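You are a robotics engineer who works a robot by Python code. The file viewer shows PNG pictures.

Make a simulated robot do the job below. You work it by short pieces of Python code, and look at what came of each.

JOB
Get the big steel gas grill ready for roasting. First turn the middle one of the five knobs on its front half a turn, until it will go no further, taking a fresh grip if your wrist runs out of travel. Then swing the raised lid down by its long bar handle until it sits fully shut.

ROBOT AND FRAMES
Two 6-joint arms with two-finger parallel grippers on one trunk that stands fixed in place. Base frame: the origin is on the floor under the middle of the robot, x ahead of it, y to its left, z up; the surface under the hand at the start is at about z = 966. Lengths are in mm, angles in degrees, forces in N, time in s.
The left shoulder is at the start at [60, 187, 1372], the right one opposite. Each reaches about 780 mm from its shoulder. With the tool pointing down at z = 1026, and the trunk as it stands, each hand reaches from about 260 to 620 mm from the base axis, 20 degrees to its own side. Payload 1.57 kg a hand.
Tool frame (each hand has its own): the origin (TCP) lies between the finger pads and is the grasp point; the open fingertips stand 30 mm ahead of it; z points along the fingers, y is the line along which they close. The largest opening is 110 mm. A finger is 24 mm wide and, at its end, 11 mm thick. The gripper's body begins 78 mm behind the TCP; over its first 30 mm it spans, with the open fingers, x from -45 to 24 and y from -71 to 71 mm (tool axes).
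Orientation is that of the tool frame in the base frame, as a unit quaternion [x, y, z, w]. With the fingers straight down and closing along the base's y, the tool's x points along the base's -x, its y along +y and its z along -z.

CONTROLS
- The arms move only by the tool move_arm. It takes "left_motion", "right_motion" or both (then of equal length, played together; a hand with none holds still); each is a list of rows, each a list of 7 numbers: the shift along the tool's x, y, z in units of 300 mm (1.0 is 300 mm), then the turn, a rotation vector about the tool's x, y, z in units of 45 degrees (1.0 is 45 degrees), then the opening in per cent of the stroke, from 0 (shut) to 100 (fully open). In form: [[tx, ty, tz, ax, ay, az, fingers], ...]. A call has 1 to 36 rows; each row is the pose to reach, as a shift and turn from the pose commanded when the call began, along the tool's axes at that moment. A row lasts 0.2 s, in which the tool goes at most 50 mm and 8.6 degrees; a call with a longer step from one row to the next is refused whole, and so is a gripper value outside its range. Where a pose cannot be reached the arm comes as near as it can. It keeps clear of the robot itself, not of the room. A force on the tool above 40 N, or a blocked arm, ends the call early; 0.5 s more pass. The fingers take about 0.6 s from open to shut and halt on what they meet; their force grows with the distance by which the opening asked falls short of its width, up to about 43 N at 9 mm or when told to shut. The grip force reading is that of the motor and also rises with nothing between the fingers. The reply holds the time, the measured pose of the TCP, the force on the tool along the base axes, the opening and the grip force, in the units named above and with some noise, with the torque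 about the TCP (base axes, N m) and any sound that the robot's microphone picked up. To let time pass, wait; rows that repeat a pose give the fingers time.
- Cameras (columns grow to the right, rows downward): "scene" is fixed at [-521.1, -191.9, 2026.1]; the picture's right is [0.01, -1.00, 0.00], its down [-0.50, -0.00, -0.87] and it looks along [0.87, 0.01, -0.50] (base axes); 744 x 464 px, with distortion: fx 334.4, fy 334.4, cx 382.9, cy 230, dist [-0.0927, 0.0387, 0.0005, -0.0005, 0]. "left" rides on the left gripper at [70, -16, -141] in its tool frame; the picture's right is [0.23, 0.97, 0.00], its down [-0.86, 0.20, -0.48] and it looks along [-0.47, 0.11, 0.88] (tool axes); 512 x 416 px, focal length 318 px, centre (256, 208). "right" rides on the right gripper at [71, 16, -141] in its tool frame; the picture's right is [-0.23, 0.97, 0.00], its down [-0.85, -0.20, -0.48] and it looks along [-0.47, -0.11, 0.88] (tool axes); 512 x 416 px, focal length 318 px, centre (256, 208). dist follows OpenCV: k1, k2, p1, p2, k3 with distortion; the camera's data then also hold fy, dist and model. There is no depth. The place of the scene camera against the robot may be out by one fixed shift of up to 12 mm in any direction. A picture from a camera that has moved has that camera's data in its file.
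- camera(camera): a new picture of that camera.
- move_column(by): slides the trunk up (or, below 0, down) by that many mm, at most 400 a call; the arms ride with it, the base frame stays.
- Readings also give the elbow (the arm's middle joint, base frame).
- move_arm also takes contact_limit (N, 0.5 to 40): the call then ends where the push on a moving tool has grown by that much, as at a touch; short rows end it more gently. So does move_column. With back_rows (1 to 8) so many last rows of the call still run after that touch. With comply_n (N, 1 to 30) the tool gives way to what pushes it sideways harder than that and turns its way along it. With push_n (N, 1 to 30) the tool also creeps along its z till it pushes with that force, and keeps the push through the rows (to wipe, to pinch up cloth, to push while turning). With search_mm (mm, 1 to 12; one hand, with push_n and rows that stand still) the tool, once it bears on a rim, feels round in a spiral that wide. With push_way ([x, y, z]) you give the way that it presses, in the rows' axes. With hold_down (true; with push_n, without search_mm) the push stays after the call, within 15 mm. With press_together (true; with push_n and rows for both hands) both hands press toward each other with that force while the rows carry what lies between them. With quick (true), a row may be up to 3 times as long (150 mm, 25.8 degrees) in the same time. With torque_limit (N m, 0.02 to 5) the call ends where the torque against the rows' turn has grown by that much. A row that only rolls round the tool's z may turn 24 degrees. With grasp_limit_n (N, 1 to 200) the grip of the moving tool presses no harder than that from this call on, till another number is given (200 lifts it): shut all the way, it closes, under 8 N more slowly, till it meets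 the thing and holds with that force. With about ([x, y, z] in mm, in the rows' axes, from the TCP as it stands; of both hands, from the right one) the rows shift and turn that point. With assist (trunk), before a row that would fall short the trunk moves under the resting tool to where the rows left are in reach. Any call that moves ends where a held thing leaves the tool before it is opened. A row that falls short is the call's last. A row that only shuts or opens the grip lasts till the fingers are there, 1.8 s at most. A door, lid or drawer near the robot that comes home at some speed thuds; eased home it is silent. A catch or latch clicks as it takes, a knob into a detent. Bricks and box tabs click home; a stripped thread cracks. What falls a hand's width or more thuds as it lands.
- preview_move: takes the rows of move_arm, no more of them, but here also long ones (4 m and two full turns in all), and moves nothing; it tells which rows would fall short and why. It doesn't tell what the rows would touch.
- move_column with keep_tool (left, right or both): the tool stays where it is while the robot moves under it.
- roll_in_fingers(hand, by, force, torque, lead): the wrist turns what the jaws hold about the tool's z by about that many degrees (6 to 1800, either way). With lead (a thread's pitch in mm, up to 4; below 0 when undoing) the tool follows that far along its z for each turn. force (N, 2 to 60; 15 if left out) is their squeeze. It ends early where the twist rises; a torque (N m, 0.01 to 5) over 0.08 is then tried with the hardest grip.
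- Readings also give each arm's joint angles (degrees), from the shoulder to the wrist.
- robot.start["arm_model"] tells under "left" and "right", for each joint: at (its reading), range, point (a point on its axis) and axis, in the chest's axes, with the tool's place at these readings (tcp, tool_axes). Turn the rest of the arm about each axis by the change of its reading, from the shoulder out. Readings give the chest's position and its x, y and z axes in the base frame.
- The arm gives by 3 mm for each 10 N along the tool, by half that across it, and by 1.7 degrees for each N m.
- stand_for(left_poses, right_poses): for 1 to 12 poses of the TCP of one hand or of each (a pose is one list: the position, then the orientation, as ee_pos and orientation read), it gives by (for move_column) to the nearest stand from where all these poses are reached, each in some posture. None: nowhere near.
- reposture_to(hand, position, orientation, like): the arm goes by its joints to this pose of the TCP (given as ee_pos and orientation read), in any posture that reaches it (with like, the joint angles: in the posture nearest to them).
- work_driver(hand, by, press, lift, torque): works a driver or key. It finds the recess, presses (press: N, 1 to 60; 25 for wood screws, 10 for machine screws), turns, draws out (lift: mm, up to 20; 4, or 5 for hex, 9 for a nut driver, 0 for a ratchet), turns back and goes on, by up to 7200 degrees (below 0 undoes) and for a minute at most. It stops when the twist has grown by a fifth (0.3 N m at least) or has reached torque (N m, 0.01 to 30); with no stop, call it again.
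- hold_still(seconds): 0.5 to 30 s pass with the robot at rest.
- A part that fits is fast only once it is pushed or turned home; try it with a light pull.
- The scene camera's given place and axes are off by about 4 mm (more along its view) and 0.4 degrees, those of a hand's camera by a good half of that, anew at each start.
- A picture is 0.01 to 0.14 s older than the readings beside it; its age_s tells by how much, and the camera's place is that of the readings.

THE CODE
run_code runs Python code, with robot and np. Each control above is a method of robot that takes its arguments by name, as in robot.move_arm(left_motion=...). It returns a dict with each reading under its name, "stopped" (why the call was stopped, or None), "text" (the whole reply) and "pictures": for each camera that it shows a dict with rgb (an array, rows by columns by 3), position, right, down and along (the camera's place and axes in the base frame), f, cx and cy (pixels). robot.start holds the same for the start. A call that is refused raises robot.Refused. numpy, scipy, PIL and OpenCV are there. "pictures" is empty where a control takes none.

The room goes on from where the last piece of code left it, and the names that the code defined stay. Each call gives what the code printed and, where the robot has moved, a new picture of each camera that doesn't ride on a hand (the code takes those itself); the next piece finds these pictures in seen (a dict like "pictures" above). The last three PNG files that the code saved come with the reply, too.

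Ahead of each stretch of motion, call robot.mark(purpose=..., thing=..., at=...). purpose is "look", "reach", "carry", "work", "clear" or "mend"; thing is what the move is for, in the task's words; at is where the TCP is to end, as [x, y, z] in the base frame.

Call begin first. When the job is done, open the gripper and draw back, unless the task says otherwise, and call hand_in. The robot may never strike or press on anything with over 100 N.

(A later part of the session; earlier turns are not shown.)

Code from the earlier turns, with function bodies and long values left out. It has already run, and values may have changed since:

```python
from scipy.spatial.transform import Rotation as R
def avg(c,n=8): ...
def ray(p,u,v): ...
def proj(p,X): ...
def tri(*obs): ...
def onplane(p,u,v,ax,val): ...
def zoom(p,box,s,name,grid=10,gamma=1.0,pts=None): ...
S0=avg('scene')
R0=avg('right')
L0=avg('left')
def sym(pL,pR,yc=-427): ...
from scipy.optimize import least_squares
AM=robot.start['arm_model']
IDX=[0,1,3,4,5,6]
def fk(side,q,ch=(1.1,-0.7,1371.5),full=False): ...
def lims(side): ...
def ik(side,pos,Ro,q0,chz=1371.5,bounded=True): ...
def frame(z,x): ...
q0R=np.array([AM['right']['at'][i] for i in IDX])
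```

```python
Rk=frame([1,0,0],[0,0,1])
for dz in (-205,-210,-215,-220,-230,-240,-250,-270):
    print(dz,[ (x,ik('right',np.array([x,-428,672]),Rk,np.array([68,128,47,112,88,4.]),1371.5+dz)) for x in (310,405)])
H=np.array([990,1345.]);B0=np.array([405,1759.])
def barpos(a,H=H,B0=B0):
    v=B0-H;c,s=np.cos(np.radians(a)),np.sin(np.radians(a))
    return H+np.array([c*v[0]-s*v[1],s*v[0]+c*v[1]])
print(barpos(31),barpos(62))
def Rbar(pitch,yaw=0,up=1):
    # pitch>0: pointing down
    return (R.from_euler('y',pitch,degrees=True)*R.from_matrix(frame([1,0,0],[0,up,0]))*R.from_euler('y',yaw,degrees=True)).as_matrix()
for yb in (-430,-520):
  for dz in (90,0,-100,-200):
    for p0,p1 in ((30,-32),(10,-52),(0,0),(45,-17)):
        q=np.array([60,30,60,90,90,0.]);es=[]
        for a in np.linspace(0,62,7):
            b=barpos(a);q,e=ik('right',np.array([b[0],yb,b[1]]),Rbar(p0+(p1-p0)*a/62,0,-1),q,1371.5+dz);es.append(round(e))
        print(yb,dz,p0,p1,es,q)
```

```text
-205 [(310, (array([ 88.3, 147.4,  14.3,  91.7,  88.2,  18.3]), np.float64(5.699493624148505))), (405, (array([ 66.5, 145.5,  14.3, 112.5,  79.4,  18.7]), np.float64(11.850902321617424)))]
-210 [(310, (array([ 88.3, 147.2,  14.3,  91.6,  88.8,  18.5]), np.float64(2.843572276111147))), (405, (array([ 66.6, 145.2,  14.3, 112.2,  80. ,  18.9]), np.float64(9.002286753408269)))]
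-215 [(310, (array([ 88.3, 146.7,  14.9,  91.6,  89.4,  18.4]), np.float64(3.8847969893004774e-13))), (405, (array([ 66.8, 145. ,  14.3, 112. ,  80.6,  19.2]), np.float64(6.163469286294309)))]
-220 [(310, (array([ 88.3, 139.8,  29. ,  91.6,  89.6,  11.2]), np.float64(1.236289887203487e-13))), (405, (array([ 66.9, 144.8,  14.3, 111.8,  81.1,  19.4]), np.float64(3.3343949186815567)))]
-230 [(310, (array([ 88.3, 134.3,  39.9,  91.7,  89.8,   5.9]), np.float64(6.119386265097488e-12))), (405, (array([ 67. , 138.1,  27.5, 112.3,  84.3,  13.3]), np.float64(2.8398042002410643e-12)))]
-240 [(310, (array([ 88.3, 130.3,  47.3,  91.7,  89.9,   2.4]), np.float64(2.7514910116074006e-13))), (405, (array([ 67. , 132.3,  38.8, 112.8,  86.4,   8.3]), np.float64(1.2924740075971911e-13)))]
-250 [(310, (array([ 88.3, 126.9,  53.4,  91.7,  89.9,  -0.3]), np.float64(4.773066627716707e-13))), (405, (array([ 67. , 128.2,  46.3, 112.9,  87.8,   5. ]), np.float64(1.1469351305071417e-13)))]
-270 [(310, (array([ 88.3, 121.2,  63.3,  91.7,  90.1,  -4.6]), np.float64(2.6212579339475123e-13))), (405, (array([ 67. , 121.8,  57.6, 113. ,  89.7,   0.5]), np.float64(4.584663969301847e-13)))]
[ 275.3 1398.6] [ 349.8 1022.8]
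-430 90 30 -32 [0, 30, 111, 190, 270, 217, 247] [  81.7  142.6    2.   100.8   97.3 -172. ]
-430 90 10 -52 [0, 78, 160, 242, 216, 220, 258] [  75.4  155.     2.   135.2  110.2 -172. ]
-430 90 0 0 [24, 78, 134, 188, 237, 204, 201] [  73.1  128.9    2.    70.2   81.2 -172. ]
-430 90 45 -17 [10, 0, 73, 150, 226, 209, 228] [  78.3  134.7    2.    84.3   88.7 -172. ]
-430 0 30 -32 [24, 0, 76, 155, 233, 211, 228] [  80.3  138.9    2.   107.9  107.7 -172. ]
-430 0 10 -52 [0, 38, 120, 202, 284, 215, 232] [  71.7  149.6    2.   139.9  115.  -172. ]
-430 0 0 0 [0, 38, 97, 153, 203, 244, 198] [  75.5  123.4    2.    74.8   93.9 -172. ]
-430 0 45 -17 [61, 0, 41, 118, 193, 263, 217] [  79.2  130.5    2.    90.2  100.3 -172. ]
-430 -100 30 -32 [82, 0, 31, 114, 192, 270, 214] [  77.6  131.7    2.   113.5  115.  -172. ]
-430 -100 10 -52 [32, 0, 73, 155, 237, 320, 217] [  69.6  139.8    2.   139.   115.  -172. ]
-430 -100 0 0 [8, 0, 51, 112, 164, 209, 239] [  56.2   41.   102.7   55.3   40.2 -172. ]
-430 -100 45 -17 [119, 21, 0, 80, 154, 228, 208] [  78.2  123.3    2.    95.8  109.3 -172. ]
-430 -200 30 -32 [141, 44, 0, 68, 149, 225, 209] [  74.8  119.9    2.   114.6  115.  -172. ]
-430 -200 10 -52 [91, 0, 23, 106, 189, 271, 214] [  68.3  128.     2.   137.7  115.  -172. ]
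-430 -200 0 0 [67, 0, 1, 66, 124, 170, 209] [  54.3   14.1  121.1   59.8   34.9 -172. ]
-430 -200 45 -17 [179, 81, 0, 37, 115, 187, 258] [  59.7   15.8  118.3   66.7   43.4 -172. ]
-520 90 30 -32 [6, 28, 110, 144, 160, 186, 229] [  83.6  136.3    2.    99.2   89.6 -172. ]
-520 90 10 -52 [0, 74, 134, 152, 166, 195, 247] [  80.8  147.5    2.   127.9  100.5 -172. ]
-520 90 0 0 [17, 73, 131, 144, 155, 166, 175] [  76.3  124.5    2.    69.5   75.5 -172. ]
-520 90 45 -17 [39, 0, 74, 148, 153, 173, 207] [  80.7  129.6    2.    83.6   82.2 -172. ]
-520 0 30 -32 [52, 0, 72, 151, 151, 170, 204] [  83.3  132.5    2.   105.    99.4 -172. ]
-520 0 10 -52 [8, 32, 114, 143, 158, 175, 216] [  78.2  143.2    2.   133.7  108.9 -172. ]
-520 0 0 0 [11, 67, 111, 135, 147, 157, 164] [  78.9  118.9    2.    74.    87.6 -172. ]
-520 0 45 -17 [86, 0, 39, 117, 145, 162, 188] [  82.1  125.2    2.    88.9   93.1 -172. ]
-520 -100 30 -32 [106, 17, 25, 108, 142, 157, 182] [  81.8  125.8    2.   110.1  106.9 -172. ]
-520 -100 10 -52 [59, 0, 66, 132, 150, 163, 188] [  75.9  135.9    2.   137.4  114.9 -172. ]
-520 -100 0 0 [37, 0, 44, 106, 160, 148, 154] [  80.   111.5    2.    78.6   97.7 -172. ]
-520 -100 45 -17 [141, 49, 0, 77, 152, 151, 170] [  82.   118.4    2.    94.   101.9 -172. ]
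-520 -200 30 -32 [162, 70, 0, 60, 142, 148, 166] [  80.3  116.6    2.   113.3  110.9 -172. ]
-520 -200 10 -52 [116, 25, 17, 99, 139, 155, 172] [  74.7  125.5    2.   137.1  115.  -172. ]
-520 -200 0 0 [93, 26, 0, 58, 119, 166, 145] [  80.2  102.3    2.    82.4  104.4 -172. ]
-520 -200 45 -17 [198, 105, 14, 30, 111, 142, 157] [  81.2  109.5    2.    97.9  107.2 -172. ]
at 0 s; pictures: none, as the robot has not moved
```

```python
for yb in (-430,-520):
  for dz in (50,0,-50,-100,-150):
    for p0,p1 in ((30,-32),(10,-52),(0,0),(-10,-10),(10,-10),(-20,20)):
        q=np.array([60,30,60,90,90,0.]);es=[]
        for a in np.linspace(0,62,7):
            b=barpos(a);q,e=ik('right',np.array([b[0],yb,b[1]]),Rbar(p0+(p1-p0)*a/62,0,1),q,1371.5+dz);es.append(round(e))
            if a==0:qs=q
        print(yb,dz,p0,p1,es,qs,q)
```

```text
-430 50 30 -32 [0, 0, 0, 0, 0, 0, 30] [60.7 17.1 30.2 49.1 91.7 50.1] [ 72.6 147.9  14.3 117.4 108.7 -70.8]
-430 50 10 -52 [0, 0, 0, 0, 16, 58, 77] [66.2 -0.9 77.  73.6 69.9 19. ] [ 65.1 151.9  10.5 132.5 115.  -67.4]
-430 50 0 0 [0, 0, 0, 0, 0, 0, 0] [67.  -3.7 90.  88.3 67.   4.1] [ 79.  113.7  74.2 100.9  91.4 -97.8]
-430 50 -10 -10 [0, 0, 0, 0, 0, 0, 0] [ 66.2  -4.4 100.3 103.3  67.9 -10.6] [ 78.2 124.6  56.  101.7 100.  -90.5]
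-430 50 10 -10 [0, 0, 0, 0, 0, 0, 0] [66.2 -0.9 77.  73.6 69.9 19. ] [ 78.2 124.6  56.  101.7 100.  -90.5]
-430 50 -20 20 [0, 0, 0, 0, 0, 0, 0] [ 64.1  -3.1 108.2 117.3  72.1 -24.1] [  75.7   96.3   98.2  108.8   74.1 -104.6]
-430 0 30 -32 [25, 0, 0, 0, 0, 0, 1] [61.5 21.7 14.2 51.  94.  58.5] [ 71.  145.2  14.3 119.  113.3 -68.7]
-430 0 10 -52 [0, 0, 0, 0, 17, 57, 49] [66.2  5.1 56.9 69.3 74.4 33. ] [ 62.8 153.1   2.  137.1 115.  -62.2]
-430 0 0 0 [0, 0, 0, 0, 0, 0, 0] [67.  -0.5 74.6 83.3 67.9 17.2] [  79.   103.    90.1  100.7   92.4 -102.8]
-430 0 -10 -10 [0, 0, 0, 0, 0, 0, 0] [66.2 -3.1 87.5 98.4 65.7  1.7] [ 78.2 112.   76.8 100.2 101.6 -98.7]
-430 0 10 -10 [0, 0, 0, 0, 0, 0, 0] [66.2  5.1 56.9 69.3 74.4 33. ] [ 78.2 112.   76.8 100.2 101.6 -98.7]
-430 0 -20 20 [0, 0, 0, 0, 0, 0, 0] [ 64.1  -3.4  97.2 113.5  67.2 -13.2] [  75.7   86.4  109.7  109.3   74.6 -106.1]
-430 -50 30 -32 [53, 0, 0, 0, 0, 0, 28] [62.1 19.3 14.2 52.5 89.6 60.2] [ 74.9 114.8  68.2 101.2 115.  -94.3]
-430 -50 10 -52 [4, 0, 0, 0, 18, 56, 32] [66.2 22.3 14.2 64.9 83.6 56.8] [ 60.3 149.5   2.  140.2 115.  -60.3]
-430 -50 0 0 [0, 0, 0, 0, 0, 0, 0] [66.9  6.2 53.3 77.7 70.3 32.7] [  79.    93.   103.   100.6   92.9 -105.7]
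-430 -50 -10 -10 [0, 0, 0, 0, 0, 0, 0] [66.2  0.5 71.5 92.6 64.5 15.3] [  78.2  101.4   92.1   99.2  102.4 -103.5]
-430 -50 10 -10 [4, 0, 0, 0, 0, 0, 0] [66.2 22.3 14.2 64.9 83.6 56.8] [  78.2  101.4   92.1   99.2  102.4 -103.5]
-430 -50 -20 20 [0, 0, 0, 0, 0, 0, 0] [ 64.1  -1.7  83.9 108.4  63.1  -1.3] [  75.7   76.3  119.3  109.2   74.5 -105.7]
-430 -100 30 -32 [82, 0, 0, 0, 0, 0, 31] [62.5 17.3 14.2 53.8 84.6 61.7] [  75.8  102.4   86.5   97.1  115.  -101.1]
-430 -100 10 -52 [32, 0, 0, 0, 20, 56, 98] [65.7 20.  14.2 65.1 78.1 58.9] [ 76.3 103.6  80.5  94.7 115.  -99. ]
-430 -100 0 0 [8, 0, 0, 0, 0, 0, 0] [66.6 21.8 14.2 70.9 74.8 56.2] [  79.    83.1  113.8  100.6   93.1 -106.6]
-430 -100 -10 -10 [0, 0, 0, 0, 0, 0, 0] [66.2  8.2 48.3 85.2 64.8 32.5] [  78.2   91.4  104.6   98.6  102.8 -106.1]
-430 -100 10 -10 [32, 0, 0, 0, 0, 0, 0] [65.7 20.  14.2 65.1 78.1 58.9] [  78.2   91.4  104.6   98.6  102.8 -106.1]
-430 -100 -20 20 [0, 0, 0, 0, 0, 0, 0] [ 64.1   2.5  66.8 101.6  59.7  12.8] [  75.7   65.9  127.2  108.5   73.6 -103.2]
-430 -150 30 -32 [111, 15, 0, 0, 0, 0, 32] [62.5 15.7 14.2 54.8 79.2 63. ] [  76.2   92.    99.8   95.3  115.  -104.3]
-430 -150 10 -52 [61, 0, 0, 0, 22, 57, 98] [64.7 18.2 14.2 64.9 72.3 60.5] [  77.2   92.8   95.    91.5  115.  -103.5]
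-430 -150 0 0 [37, 0, 0, 0, 0, 0, 0] [65.2 19.8 14.2 70.1 68.6 58.2] [  79.    73.   122.8  100.6   92.9 -105.5]
-430 -150 -10 -10 [13, 0, 0, 0, 0, 0, 0] [65.3 21.6 14.3 75.9 64.8 54.7] [  78.2   81.5  115.1   98.5  102.9 -106.7]
-430 -150 10 -10 [61, 0, 0, 0, 0, 0, 0] [64.7 18.2 14.2 64.9 72.3 60.5] [  78.2   81.5  115.1   98.5  102.9 -106.7]
-430 -150 -20 20 [0, 0, 0, 0, 0, 0, 0] [64.1 12.1 39.9 91.  57.7 33.2] [ 75.7  54.8 133.4 107.1  72.1 -98.3]
-520 50 30 -32 [26, 0, 0, 0, 0, 0, 57] [68.3 31.2 14.2 54.7 91.3 48.2] [ 77.8 140.9  14.3 116.5 101.4 -62.8]
-520 50 10 -52 [0, 0, 0, 0, 22, 11, 101] [72.2 19.3 49.9 73.9 77.3 24.2] [ 71.8 144.3  14.3 131.5 109.5 -60.9]
-520 50 0 0 [0, 0, 0, 0, 0, 0, 0] [72.8 14.5 67.4 87.4 73.   8.5] [ 82.  118.7  45.4  97.7  87.7 -74.3]
-520 50 -10 -10 [0, 0, 0, 0, 0, 0, 9] [ 72.2  13.   79.3 101.1  72.9  -5.4] [ 81.4 136.1  14.3 102.6  92.5 -60.6]
-520 50 10 -10 [0, 0, 0, 0, 0, 0, 9] [72.2 19.3 49.9 73.9 77.3 24.2] [ 81.4 136.1  14.3 102.6  92.5 -60.6]
-520 50 -20 20 [0, 0, 0, 0, 0, 0, 0] [ 70.5  13.6  87.7 114.   76.  -17.7] [ 79.5  97.3  76.9  98.4  69.  -83.9]
-520 0 30 -32 [52, 0, 0, 0, 0, 0, 30] [68.6 28.2 14.2 55.9 87.6 50.5] [ 76.9 138.1  14.3 117.5 105.7 -60.4]
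-520 0 10 -52 [8, 0, 0, 0, 22, 55, 73] [72.1 32.5 14.2 70.6 82.6 45.8] [ 70.4 141.5  14.3 133.4 113.6 -59. ]
-520 0 0 0 [0, 0, 0, 0, 0, 0, 0] [72.8 20.4 46.2 82.9 74.3 24.4] [ 82.  104.7  67.4  98.   88.8 -82.2]
-520 0 -10 -10 [0, 0, 0, 0, 0, 0, 0] [72.2 15.3 64.3 97.  70.9  7.6] [ 81.3 116.2  49.6 100.8  97.5 -75.8]
-520 0 10 -10 [8, 0, 0, 0, 0, 0, 0] [72.1 32.5 14.2 70.6 82.6 45.8] [ 81.3 116.2  49.6 100.8  97.5 -75.8]
-520 0 -20 20 [0, 0, 0, 0, 0, 0, 0] [ 70.5  14.   75.8 111.   71.6  -6.6] [ 79.5  86.8  89.2  99.1  69.3 -85.8]
-520 -50 30 -32 [78, 0, 0, 0, 0, 0, 5] [68.8 25.7 14.2 57.1 83.4 52.6] [ 76.  134.7  14.3 118.7 109.4 -57.7]
-520 -50 10 -52 [33, 0, 0, 0, 21, 57, 46] [71.7 29.5 14.3 70.7 77.8 48.6] [ 69.1 140.1  10.4 136.  115.  -55.3]
-520 -50 0 0 [11, 0, 0, 0, 0, 0, 0] [72.4 31.9 14.3 77.9 75.  45.1] [ 81.9  93.6  82.1  98.   89.3 -85.7]
-520 -50 -10 -10 [0, 0, 0, 0, 0, 0, 0] [72.2 22.5 40.7 91.1 69.7 25.1] [ 81.3 102.9  69.9  99.9  98.8 -82.7]
-520 -50 10 -10 [33, 0, 0, 0, 0, 0, 0] [71.7 29.5 14.3 70.7 77.8 48.6] [ 81.3 102.9  69.9  99.9  98.8 -82.7]
-520 -50 -20 20 [0, 0, 0, 0, 0, 0, 0] [ 70.5  17.   59.6 106.3  67.4   6.6] [ 79.5  76.9  98.8  99.   69.2 -85.5]
-520 -100 30 -32 [106, 17, 0, 0, 0, 0, 12] [68.8 23.6 14.2 58.1 78.6 54.3] [ 76.5 111.7  53.6 110.1 115.  -74.4]
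-520 -100 10 -52 [59, 0, 0, 0, 20, 57, 21] [70.9 27.  14.2 70.7 72.5 51. ] [ 67.9 139.3   4.3 139.  115.  -50.6]
-520 -100 0 0 [37, 0, 0, 0, 0, 0, 0] [71.4 29.1 14.3 77.3 69.4 47.9] [ 81.9  83.4  93.3  98.1  89.5 -86.7]
-520 -100 -10 -10 [16, 0, 0, 0, 0, 0, 0] [71.3 31.5 14.3 84.6 66.4 43.4] [ 81.3  92.   83.9  99.4  99.3 -85.8]
-520 -100 10 -10 [59, 0, 0, 0, 0, 0, 0] [70.9 27.  14.2 70.7 72.5 51. ] [ 81.3  92.   83.9  99.4  99.3 -85.8]
-520 -100 -20 20 [0, 0, 0, 0, 0, 0, 0] [70.5 27.  30.1 97.5 63.3 27.6] [ 79.5  67.2 106.3  98.1  68.9 -83.2]
-520 -150 30 -32 [134, 43, 0, 0, 0, 0, 18] [68.4 21.8 14.2 58.8 73.5 55.8] [ 77.4  96.6  75.4 105.6 115.  -81.8]
-520 -150 10 -52 [87, 0, 0, 0, 17, 56, 7] [69.9 24.9 14.2 70.5 67.  52.9] [ 66.8 136.1   2.  141.2 115.  -47.3]
-520 -150 0 0 [64, 0, 0, 0, 0, 0, 0] [70.  26.7 14.3 76.5 63.5 50.1] [ 81.9  73.5 102.2  98.1  89.3 -85.8]
-520 -150 -10 -10 [43, 0, 0, 0, 0, 0, 0] [69.6 28.8 14.3 83.3 60.  46.1] [ 81.3  81.8  94.7  99.3  99.4 -86.5]
-520 -150 10 -10 [87, 14, 0, 0, 0, 0, 0] [69.9 24.9 14.2 70.5 67.  52.9] [ 81.3  81.8  94.7  99.3  99.4 -86.5]
-520 -150 -20 20 [23, 0, 0, 0, 0, 0, 0] [68.8 31.2 14.3 91.2 56.6 40.2] [ 79.4  57.6 111.9  96.6  68.4 -78.8]
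at 0 s; pictures: none, as the robot has not moved
```

```python
def pose(r,side):
    return np.array(r[side+'_ee_pos'],float),R.from_quat(r[side+'_orientation']).as_matrix()
def rows(p0,R0,tg):
    out=[];prev=np.zeros(3)
    for p,M,g in tg:
        rv=R.from_matrix(R0.T@M).as_rotvec()
        n=np.linalg.norm(rv)
        if n>1e-6:
            alt=rv*(n-2*np.pi)/n
            if np.linalg.norm(alt-prev)<np.linalg.norm(rv-prev): rv=alt
        prev=rv
        out.append([float(v) for v in np.r_[R0.T@(np.array(p)-p0)/300,np.degrees(rv)/45,g]])
    return out
def steps(p0,R0,tg):
    s=[];p,M=p0,R0
    for a,b,g in tg:
        s.append((np.linalg.norm(a-p),np.degrees(R.from_matrix(M.T@b).magnitude())));p,M=a,b
    return np.array(s)
def ease(n,k=.2):
    t=(np.arange(n)+.5)/n
    v=np.minimum(1,np.minimum(t,1-t)/k);s=np.cumsum(v);return s/s[-1]
def show(r):
    print(r['text'])
last=robot.start
pR,RR=pose(last,'right');pL,RL=pose(last,'left')
qg,e=ik('right',np.array([305,-428,672+235.]),Rk,np.array([88,134,40,92,90,6.]));print(qg,e)
N=30;tgR=[]
pf0,_=fk('right',q0R)
for s in ease(N,.15):
    w=np.array([1-(1-s)**1.5,s**1.25,s**1.25,s,s,s])
    q=q0R+(qg-q0R)*w
    p,M,pts=fk('right',q,full=True)
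    p=p+(pR-pf0)*(1-s)
    tgR.append((p,M,100-45*s))
    hw=55*(1-.45*s)+11
    c=np.array([p+M@v for v in ([0,hw,30],[0,-hw,30],[-45,71,-78],[-45,-71,-78],[24,71,-78],[24,-71,-78],[100,16,-130])])
    print(q,p,'maxx',c[:,0].max().round(),'minz',c[:,2].min().round(),pts[2],pts[4])
print(steps(pR,RR,tgR).max(0))
sl=np.r_[ease(14,.3),np.ones(N-14)]
tgL=[(pL+(np.array([265,330,1440])-pL)*s,RL,100) for s in sl]
rR=rows(pR,RR,tgR);rL=rows(pL,RL,tgL)
print(robot.preview_move(left_motion=rL,right_motion=rR)['text'])
```

```text
[ 89.5 132.2  43.9  90.5  89.9   4. ] 9.845809931072455e-14
[ 0.6 32.6 77.8  0.4 69.7  0. ] [ 489.9 -191.  1294.3] maxx 536.0 minz 1264.0 [ 240.9 -189.6 1594.9] [ 488.2 -192.1 1538.9]
[ 2.3 33.1 77.7  1.6 70.   0.1] [ 488.9 -199.3 1291.3] maxx 538.0 minz 1260.0 [ 242.8 -195.2 1593.3] [ 489.6 -205.2 1535.8]
[ 5.2 34.2 77.3  3.5 70.4  0.2] [ 487.1 -212.8 1285.1] maxx 542.0 minz 1251.0 [ 246.4 -204.8 1589.7] [ 491.6 -227.1 1529.1]
[ 9.2 36.  76.7  6.3 71.1  0.3] [ 484.3 -231.  1275.1] maxx 546.0 minz 1239.0 [ 251.5 -218.8 1583.6] [ 493.3 -257.8 1517.8]
[14.2 38.7 75.8  9.8 71.9  0.4] [ 480.  -253.4 1261.2] maxx 550.0 minz 1222.0 [ 257.4 -237.9 1574.3] [ 492.8 -297.4 1501.1]
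[19.1 41.6 74.8 13.4 72.6  0.6] [ 475.1 -274.7 1246.6] maxx 551.0 minz 1205.0 [ 261.9 -257.9 1563.7] [ 488.9 -336.5 1482.3]
[23.9 44.7 73.7 16.9 73.4  0.7] [ 469.4 -294.9 1231.5] maxx 549.0 minz 1188.0 [ 264.6 -278.7 1551.7] [ 481.4 -374.7 1461.8]
[28.6 48.  72.6 20.5 74.2  0.9] [ 463.2 -314.1 1216.2] maxx 545.0 minz 1171.0 [ 265.2 -299.9 1538.6] [ 470.3 -411.6 1439.8]
[33.1 51.4 71.4 24.  75.   1.1] [ 456.5 -332.3 1200.8] maxx 538.0 minz 1154.0 [ 263.6 -321.2 1524.2] [ 455.8 -446.6 1416.3]
[37.6 55.  70.2 27.5 75.8  1.2] [ 449.2 -349.5 1185.3] maxx 529.0 minz 1138.0 [ 259.8 -342.1 1508.8] [ 438.  -479.2 1391.5]
[41.9 58.7 68.9 31.1 76.6  1.4] [ 441.5 -365.7 1169.7] maxx 518.0 minz 1123.0 [ 253.7 -362.3 1492.2] [ 417.3 -508.9 1365.5]
[46.1 62.5 67.6 34.6 77.4  1.5] [ 433.4 -381.  1154.1] maxx 504.0 minz 1108.0 [ 245.6 -381.3 1474.7] [ 394.  -535.4 1338.6]
[50.2 66.3 66.3 38.2 78.2  1.7] [ 425.  -395.2 1138.5] maxx 488.0 minz 1093.0 [ 235.5 -398.9 1456.3] [ 368.6 -558.3 1310.7]
[54.1 70.3 65.  41.7 79.   1.8] [ 416.2 -408.4 1122.9] maxx 474.0 minz 1079.0 [ 223.7 -414.7 1437. ] [ 341.6 -577.2 1282.1]
[57.9 74.4 63.6 45.2 79.8  2. ] [ 407.1 -420.5 1107.3] maxx 466.0 minz 1065.0 [ 210.4 -428.3 1417. ] [ 313.4 -592.  1252.8]
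[61.5 78.5 62.2 48.8 80.6  2.2] [ 397.8 -431.4 1091.6] maxx 457.0 minz 1052.0 [ 196.  -439.6 1396.3] [ 284.6 -602.4 1223.2]
[65.  82.7 60.7 52.3 81.4  2.3] [ 388.3 -441.1 1075.9] maxx 447.0 minz 1039.0 [ 180.9 -448.4 1375.2] [ 255.7 -608.4 1193.2]
[68.3 87.  59.3 55.9 82.2  2.5] [ 378.7 -449.4 1060.1] maxx 437.0 minz 1026.0 [ 165.3 -454.5 1353.6] [ 227.4 -610.1 1163.2]
[71.5 91.4 57.8 59.4 82.9  2.6] [ 369.1 -456.2 1044.3] maxx 426.0 minz 1006.0 [ 149.8 -457.8 1331.8] [ 200.  -607.3 1133.3]
[74.5 95.8 56.3 62.9 83.7  2.8] [ 359.5 -461.4 1028.4] maxx 414.0 minz 986.0 [ 134.5 -458.4 1310. ] [ 174.2 -600.4 1103.6]
[ 77.3 100.3  54.7  66.5  84.5   2.9] [ 350.1 -464.8 1012.5] maxx 402.0 minz 967.0 [ 120.  -456.2 1288.2] [ 150.3 -589.3 1074.5]
[ 79.9 104.8  53.2  70.   85.3   3.1] [ 341.1 -466.4  996.6] maxx 390.0 minz 949.0 [ 106.4 -451.2 1266.6] [ 128.7 -574.5 1046.1]
[ 82.3 109.4  51.6  73.6  86.1   3.2] [ 332.5 -465.9  980.7] maxx 378.0 minz 932.0 [  94.2 -443.7 1245.5] [ 109.7 -556.  1018.6]
[ 84.4 114.1  50.   77.1  86.9   3.4] [ 324.6 -463.1  964.9] maxx 367.0 minz 915.0 [  83.5 -433.8 1224.9] [  93.6 -534.3  992.3]
[ 86.3 118.8  48.4  80.6  87.7   3.6] [ 317.6 -458.   949.2] maxx 357.0 minz 899.0 [  74.7 -421.5 1205.1] [  80.6 -509.7  967.4]
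[ 87.9 123.6  46.8  84.2  88.5   3.7] [ 311.6 -450.2  933.7] maxx 347.0 minz 885.0 [  67.7 -407.2 1186.2] [  70.8 -482.3  944. ]
[ 88.8 127.3  45.5  86.9  89.1   3.8] [ 307.9 -442.   921.9] maxx 341.0 minz 874.0 [  63.9 -394.7 1172.3] [  65.5 -459.4  927. ]
[ 89.3 130.   44.6  88.9  89.5   3.9] [ 305.9 -434.8  913.6] maxx 337.0 minz 867.0 [  62.  -385.2 1162.8] [  63.  -442.2  915.7]
[ 89.5 131.6  44.1  90.1  89.8   4. ] [ 305.1 -429.8  908.6] maxx 335.0 minz 863.0 [  61.3 -379.2 1157.3] [  62.1 -431.6  909.1]
[ 89.5 132.2  43.9  90.5  89.9   4. ] [ 305. -428.  907.] maxx 335.0 minz 862.0 [  61.2 -377.1 1155.5] [  62. -428.  907.]
[26.7  7.7]
every row is in reach
at 0 s; pictures: scene
```

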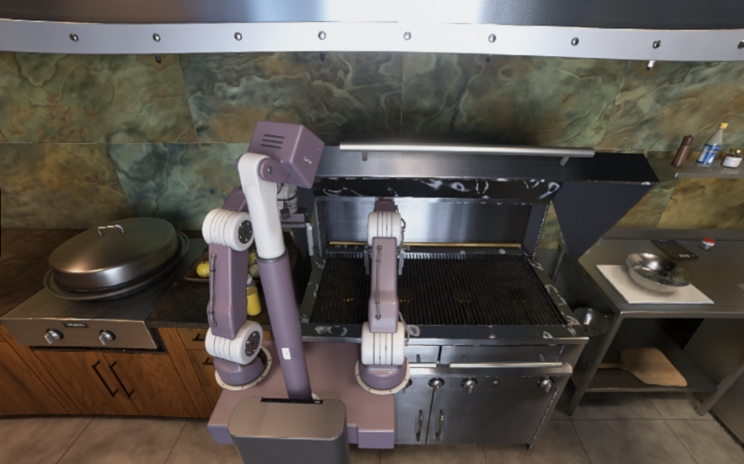

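```python
robot.mark(purpose='reach',thing='middle knob of the grill',at=[305,-428,672])
last=robot.move_arm(left_motion=rL,right_motion=rR)
show(last)
R1=avg('right',4)
zoom(R1,(0,0,512,416),2,'a.png',grid=50)
```

```text
time_s: 7.2
left_ee_pos: [263.0, 332.6, 1439.9]
left_orientation: [0.0, 1.0, 0.002, 0.0]
left_contact_force: [0.5, -0.5, -0.2]
left_torque: [0.03, -0.01, -0.01]
left_gripper_width: 110.1
left_gripper_force: 0.0
left_joint angles: [35.4, -7.3, 0.0, 99.6, 0.0, 87.7, -35.4]
left_elbow: [57.2, 184.6, 1661.9]
right_ee_pos: [304.1, -426.8, 906.9]
right_orientation: [0.706, -0.002, 0.709, 0.001]
right_contact_force: [-0.9, -0.3, -0.6]
right_torque: [-0.01, -0.04, 0.02]
right_gripper_width: 61.0
right_gripper_force: 0.0
right_joint angles: [89.7, 132.0, 0.0, 44.6, 90.5, 90.2, 3.5]
right_elbow: [61.4, -376.6, 1155.9]
left joints allow a turn about the tool's z of: [130.0, -200.0]
right joints allow a turn about the tool's z of: [170.0, -170.0]
trunk travel left (down, up): [-900.0, 90.0]
chest position: [-0.3, -1.7, 1371.6]
chest axes: [[1.0, 0.0, 0.0002], [0.0, 1.0, 0.0006], [-0.0002, -0.0006, 1.0]]
at 7 s; pictures: scene, a.png
```

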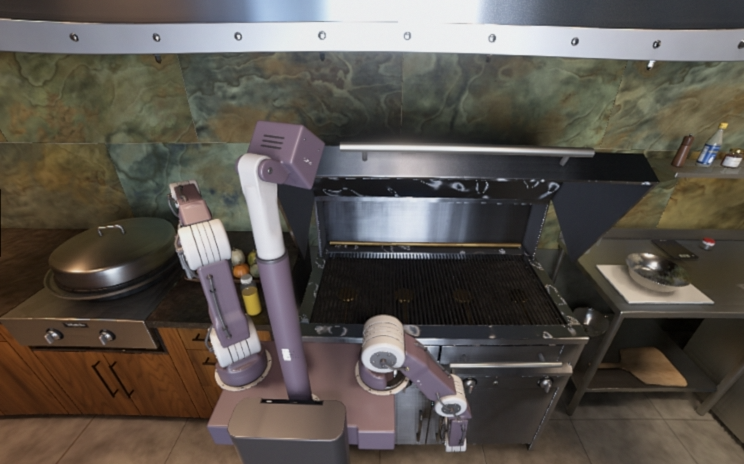

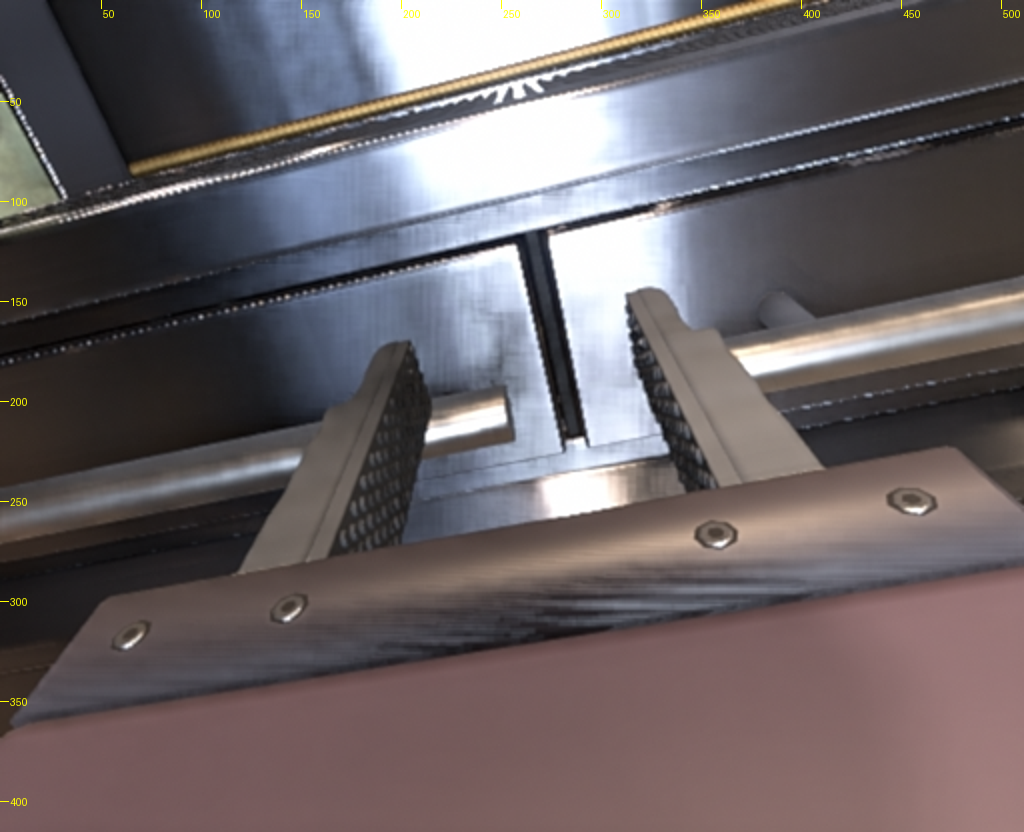

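```python
S1=avg('scene')
last=robot.move_column(by=-235)
show(last)
R2=avg('right',6);S2=avg('scene')
zoom(R2,(0,0,512,416),2,'a.png',grid=50,gamma=.8)
zoom(R2,(190,60,330,190),8,'b.png',gamma=.8)
```

```text
time_s: 10.5
left_ee_pos: [262.4, 330.8, 1205.9]
left_orientation: [0.0, 1.0, 0.002, 0.001]
left_contact_force: [0.6, 0.0, 0.3]
left_torque: [-0.01, -0.01, 0.01]
left_gripper_width: 110.1
left_gripper_force: 0.1
left_joint angles: [35.5, -7.5, 0.0, 99.4, 0.0, 88.0, -35.5]
left_elbow: [57.7, 186.0, 1427.0]
right_ee_pos: [303.5, -426.6, 673.1]
right_orientation: [0.706, -0.002, 0.708, 0.001]
right_contact_force: [-0.3, -0.3, 0.0]
right_torque: [0.05, 0.0, 0.03]
right_gripper_width: 61.0
right_gripper_force: 0.0
right_joint angles: [89.7, 131.6, 0.0, 45.3, 90.5, 90.2, 3.2]
right_elbow: [63.3, -379.5, 921.4]
trunk travel left (down, up): [-665.0, 325.0]
chest position: [-1.1, -0.9, 1136.1]
chest axes: [[1.0, 0.0, 0.0004], [0.0, 1.0, 0.0006], [-0.0004, -0.0006, 1.0]]
at 11 s; pictures: scene, a.png, b.png
```

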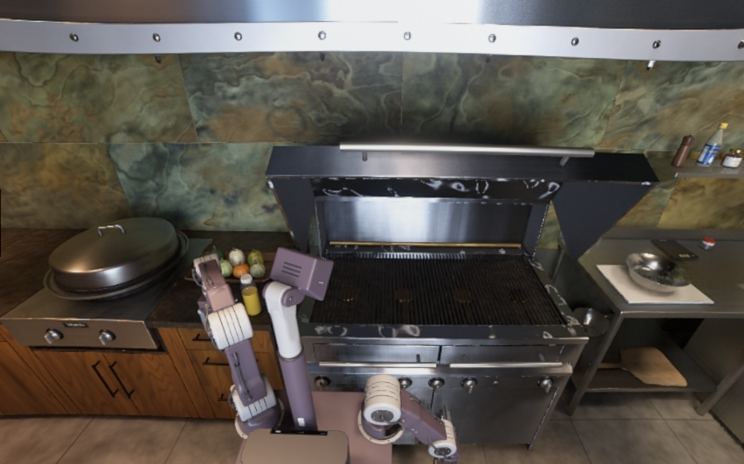

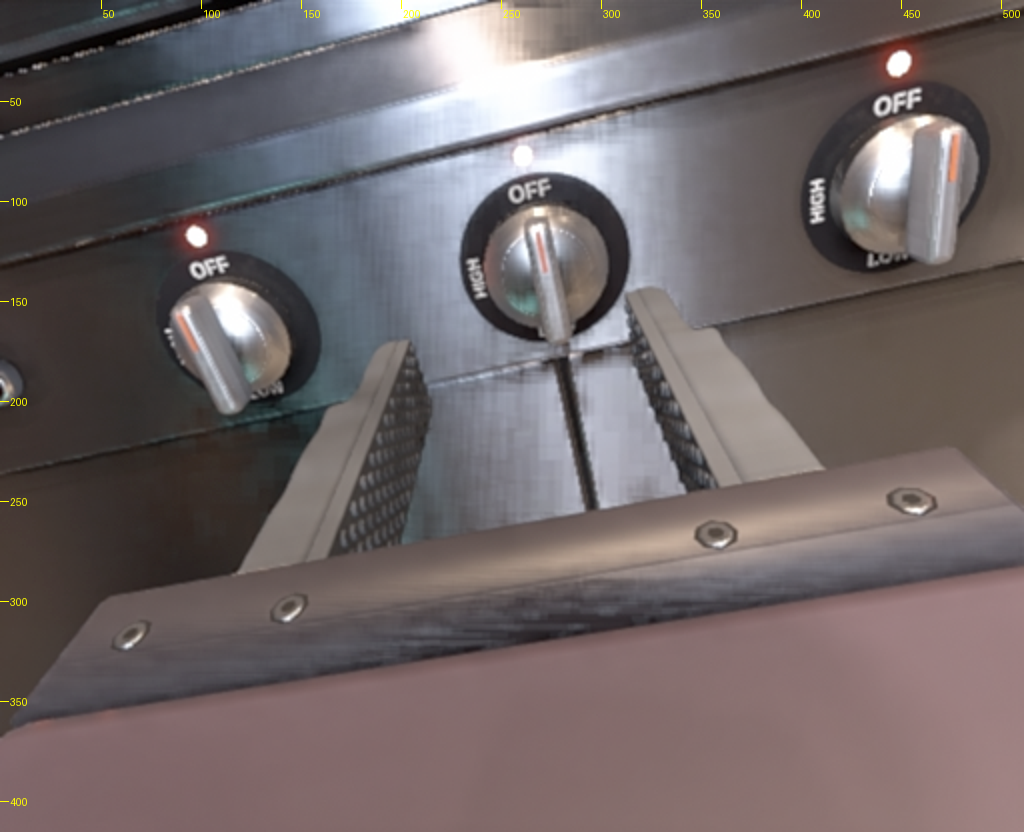

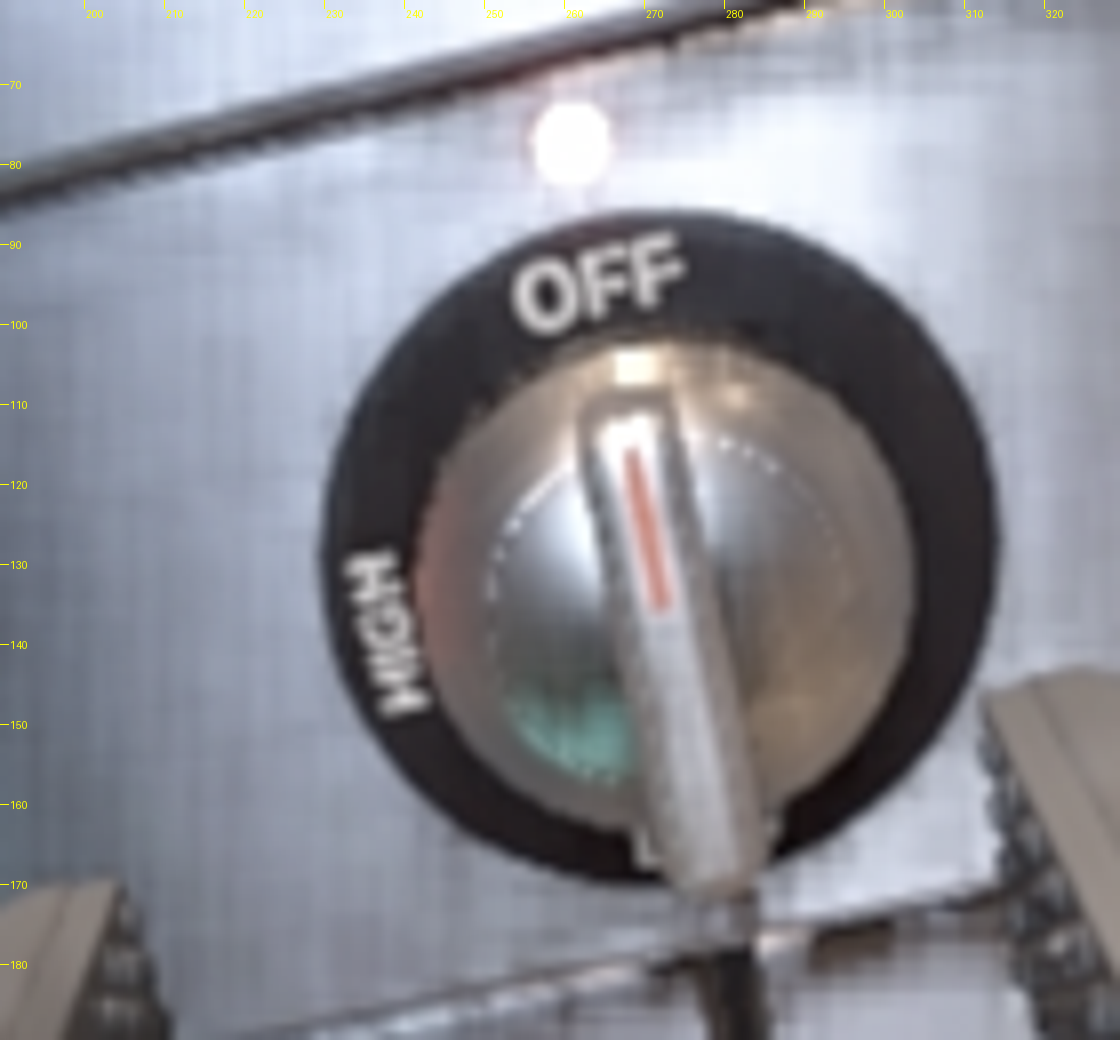

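```python
print({k:v for k,v in R2.items() if k!='rgb'})
zoom(R2,(60,100,180,220),8,'a.png',gamma=.7)
zoom(R2,(390,20,510,140),8,'b.png',gamma=.7)
zoom(S2,(300,360,570,410),6,'c.png',gamma=.7)
print('bar end',tri((R1,254,206),(R0,114,57),(S0,435.5,364.5)), tri((R1,254,206),(R0,114,57)))
```

```text
{'position': array([ 163.8, -442.6,  742.6]), 'right': array([-0. , -1. , -0.2]), 'down': array([-0.5,  0.2, -0.9]), 'along': array([ 0.9,  0.1, -0.5]), 'f': 317.6, 'cx': 256.0, 'cy': 208.0, 'age_s': 0.037}
bar end (array([ 398.1, -408.3,  851.8]), [5.6, 1.0, 4.6]) (array([ 399. , -410.1,  853. ]), [3.3, 3.3])
at 11 s; pictures: a.png, b.png, c.png
```

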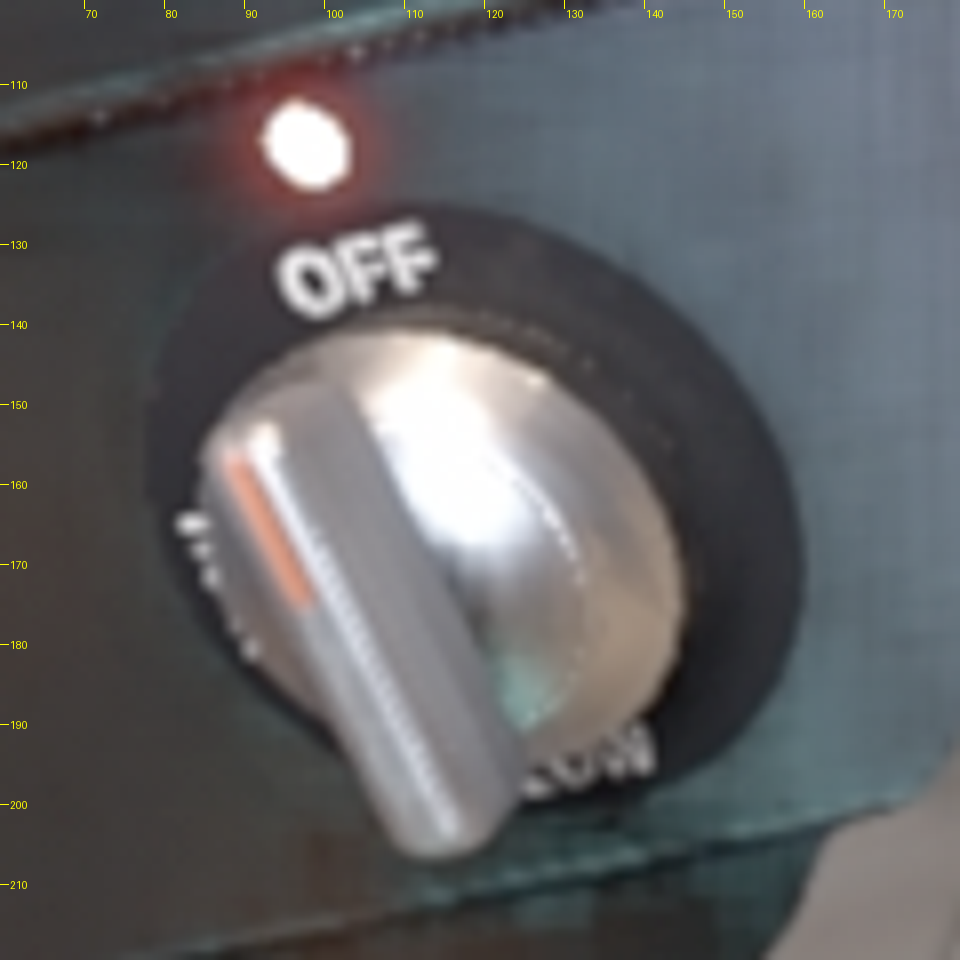

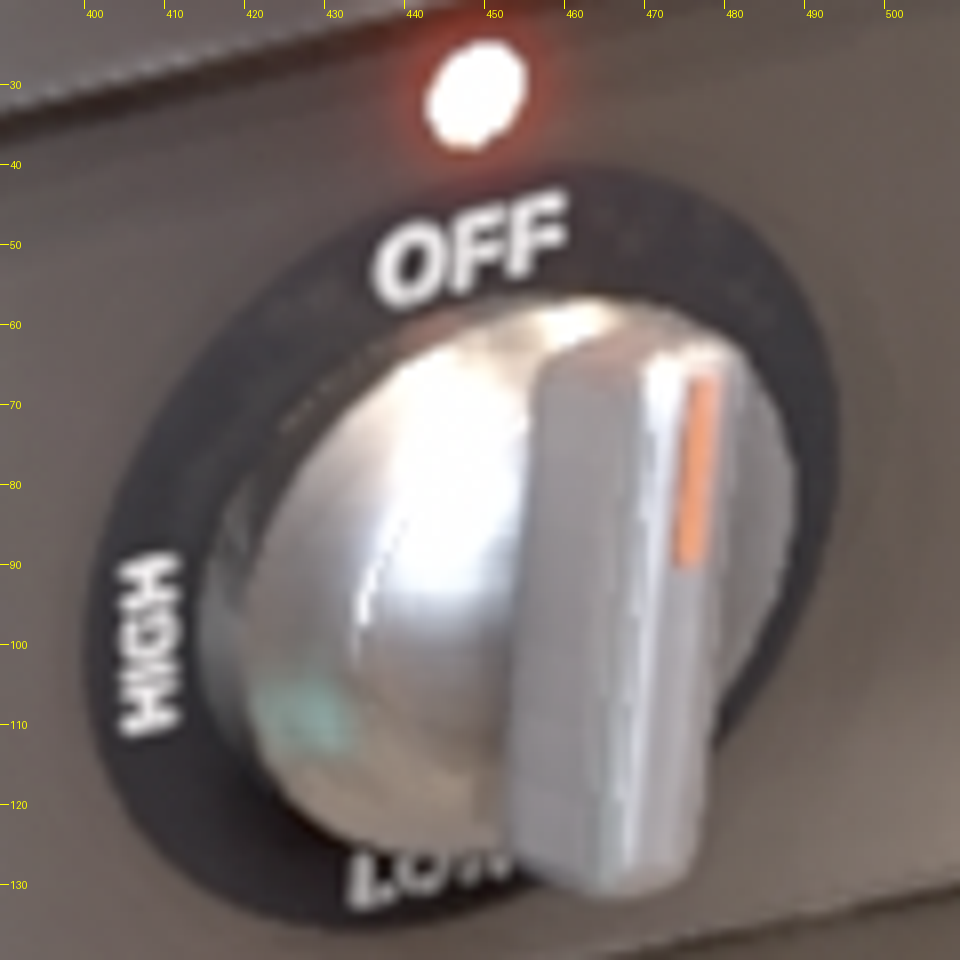

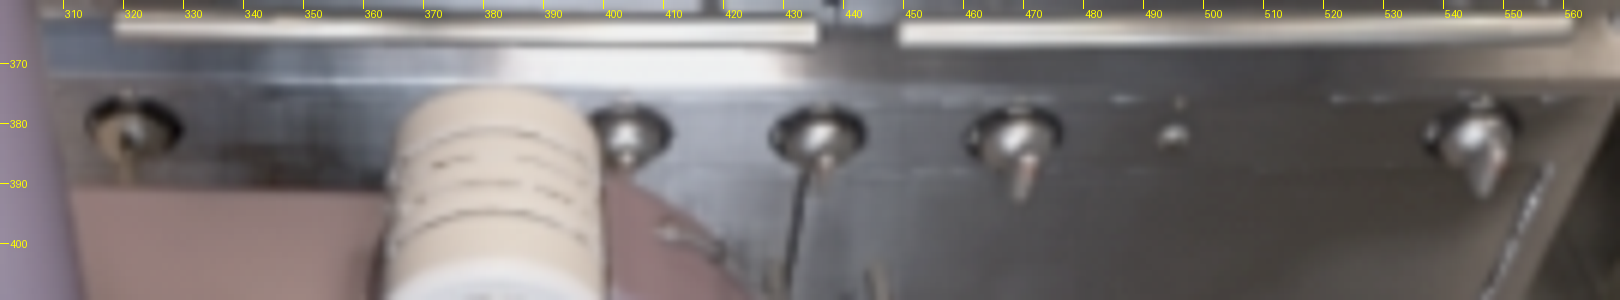

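```python
np.set_printoptions(suppress=True,precision=2,linewidth=160)
print('scene lamps spacing',onplane(S2,403.8,376.7,0,442),onplane(S2,436.5,376.7,0,442),onplane(S2,469,376.7,0,442))
print('lamp tri',tri((S2,436.5,376.7),(R2,261,77.5)),tri((S2,403.8,376.7),(R2,97.7,117.7)),tri((S2,469,376.7),(R2,449,31.3)))
print('stripe tri',tri((S2,437.3,386.7),(R2,270,125.5)),tri((S2,470.8,386.8),(R2,476.5,78.3)),tri((S2,403.8,386.7),(R2,93,165.7)))
for x in (435,440,445):
    print(x,[onplane(R2,u,v,0,x) for u,v in ((97.7,117.7),(261,77.5),(449,31.3))])
    ring=[(229.5,128),(271,85.7),(314.3,127),(268,170),(240.5,100),(302,97),(303,156),(240,157)]
    Q=np.array([onplane(R2,u,v,0,x) for u,v in ring])[:,1:]
    s=least_squares(lambda c:np.linalg.norm(Q-c[:2],axis=1)-c[2],[-428,672,38]);print('ring',s.x,s.fun)
for x in (395,400,405,410):
    print(x,'stripe end',[onplane(R2,u,v,0,x) for u,v in ((97.3,175.3),(272,135.8),(475.3,90.3))],'top',onplane(R2,268.3,115.6,0,x))
for x in (410,415,420,425):
    print(x,'fin root',[onplane(R2,u,v,0,x) for u,v in ((116.5,175),(455,92))])
print([onplane(R2,u,v,0,410) for u,v in ((265.5,138),(279.5,135),(278,172),(267.5,109))])
```

```text
scene lamps spacing [ 442.  -278.3  705.9] [ 442.  -427.1  705.7] [ 442.  -576.   704.1]
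lamp tri (array([ 438.7, -433.1,  712. ]), [7.0, 7.0]) (array([ 445.5, -285. ,  709.7]), [8.4, 8.4]) (array([ 432.3, -577.1,  714. ]), [4.6, 4.6])
stripe tri (array([ 409.3, -434.2,  680.1]), [5.3, 5.3]) (array([ 401.7, -582.3,  683.5]), [3.7, 3.7]) (array([ 414.6, -282.2,  677.9]), [5.6, 5.6])
435 [array([ 435. , -299.3,  714.4]), array([ 435. , -440. ,  713.8]), array([ 435. , -583.7,  713.1])]
ring [-439.65  670.37   36.38] [-0.1  -0.12 -0.04 -0.18  0.03  0.14  0.04  0.23]
440 [array([ 440. , -296.6,  713.9]), array([ 440. , -439.9,  713.3]), array([ 440. , -586.3,  712.5])]
ring [-439.61  669.07   37.02] [-0.08 -0.14 -0.03 -0.16  0.01  0.18  0.    0.23]
445 [array([ 445. , -294. ,  713.4]), array([ 445. , -439.9,  712.7]), array([ 445. , -588.9,  712. ])]
ring [-439.55  667.71   37.69] [-0.06 -0.13 -0.05 -0.19 -0.01  0.17  0.03  0.23]
395 stripe end [array([ 395. , -299.7,  677.7]), array([ 395. , -439.4,  677.2]), array([ 395. , -582.4,  676.3])] top [ 395.  -439.9  692.1]
400 stripe end [array([ 400. , -296.6,  676.3]), array([ 400. , -439.4,  675.8]), array([ 400. , -585.4,  674.9])] top [ 400.  -439.8  691. ]
405 stripe end [array([ 405. , -293.5,  674.9]), array([ 405. , -439.3,  674.4]), array([ 405. , -588.4,  673.5])] top [ 405.  -439.7  689.9]
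410 stripe end [array([ 410. , -290.5,  673.5]), array([ 410. , -439.2,  673. ]), array([ 410. , -591.5,  672. ])] top [ 410.  -439.7  688.9]
410 fin root [array([ 410. , -306.2,  670.1]), array([ 410. , -577. ,  674.2])]
415 fin root [array([ 415. , -303.4,  668.7]), array([ 415. , -579.8,  672.8])]
420 fin root [array([ 420. , -300.6,  667.2]), array([ 420. , -582.5,  671.4])]
425 fin root [array([ 425. , -297.9,  665.7]), array([ 425. , -585.2,  670. ])]
[array([ 410. , -433.9,  672.4]), array([ 410. , -445.1,  672.2]), array([ 410. , -437.9,  642. ]), array([ 410. , -440.1,  693.8])]
at 11 s; pictures: none, as the robot has not moved
```

```python
pR,RR=pose(last,'right')
print(proj(R2,[pR+RR@np.array(v) for v in ([12,-30.5,30],[12,30.5,30],[8,-30.5,30],[8,30.5,30])]))
def qof(r,side='right'): return np.array(r[side+'_joint angles'])[IDX]
pm,Mm=fk('right',qof(last),last['chest position']);print(pm-pR,np.degrees(R.from_matrix(Mm@RR.T).as_rotvec()))
for x in (370,391,395):
    print(x,ik('right',np.array([x,-439.5,667.7])+(pm-pR)+[2.2,0.2,0],Rk,qof(last),last['chest position'][2]))
zoom(R2,(180,130,340,200),8,'a.png',gamma=.8,pts=proj(R2,[pR+RR@np.array(v) for v in ([12,-30.5,30],[12,30.5,30],[-12,-30.5,30],[-12,30.5,30])]))
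```

```text
[[199.72 169.02]
 [305.85 145.54]
 [201.87 175.36]
 [306.96 152.37]]
[-1.43 -0.68  0.86] [ 0.   -0.13  0.06]
370 (array([ 74.96, 136.69,  30.25, 104.66,  86.57,  12.65]), np.float64(5.743676149106162e-13))
391 (array([ 70.61, 138.79,  24.52, 108.62,  84.46,  15.81]), np.float64(5.20093873475813e-12))
395 (array([ 69.8 , 139.49,  22.75, 109.29,  83.89,  16.74]), np.float64(2.4442740788700105e-13))
at 11 s; pictures: a.png
```

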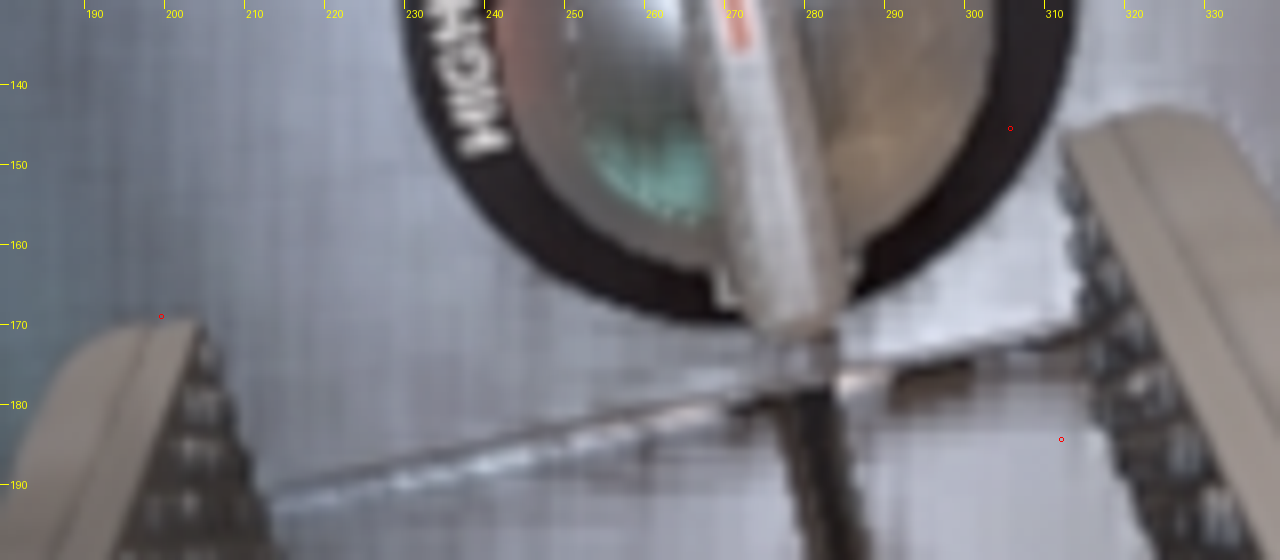

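```python
def line(p0,R0,p1,R1,g0,g1,n,k=.3):
    rv=R.from_matrix(R0.T@R1).as_rotvec()
    return [(p0+(np.array(p1)-p0)*s,R0@R.from_rotvec(rv*s).as_matrix(),g0+(g1-g0)*s) for s in ease(n,k)]
robot.mark(purpose='reach',thing='middle knob of the grill',at=[391,-436.3,667.7])
pR,RR=pose(last,'right')
last=robot.move_arm(right_motion=rows(pR,RR,line(pR,RR,[369,-436.3,667.7],Rk,55,28,6)))
show(last)
R3=avg('right',6)
zoom(R3,(170,90,350,240),6,'a.png',gamma=.8)
```

```text
time_s: 12.5
left_ee_pos: [262.8, 331.1, 1204.6]
left_orientation: [0.0, 1.0, 0.002, 0.0]
left_contact_force: [0.1, -0.5, -0.1]
left_torque: [0.02, 0.01, 0.0]
left_gripper_width: 110.1
left_gripper_force: 0.0
left_joint angles: [35.5, -7.5, 0.0, 99.6, -0.1, 87.8, -35.5]
left_elbow: [57.7, 186.0, 1427.0]
right_ee_pos: [370.2, -436.7, 667.8]
right_orientation: [0.707, 0.002, 0.707, -0.002]
right_contact_force: [0.0, 0.3, 0.2]
right_torque: [-0.03, 0.02, 0.02]
right_gripper_width: 30.8
right_gripper_force: 0.0
right_joint angles: [75.0, 137.6, 0.0, 28.9, 104.2, 86.8, 13.1]
right_elbow: [100.9, -348.4, 903.1]
right joints allow a turn about the tool's z of: [160.0, -180.0]
trunk travel left (down, up): [-665.0, 325.0]
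chest position: [-0.7, -0.9, 1136.2]
chest axes: [[1.0, 0.0, 0.0], [0.0, 1.0, 0.0006], [0.0, -0.0006, 1.0]]
at 13 s; pictures: scene, a.png
```

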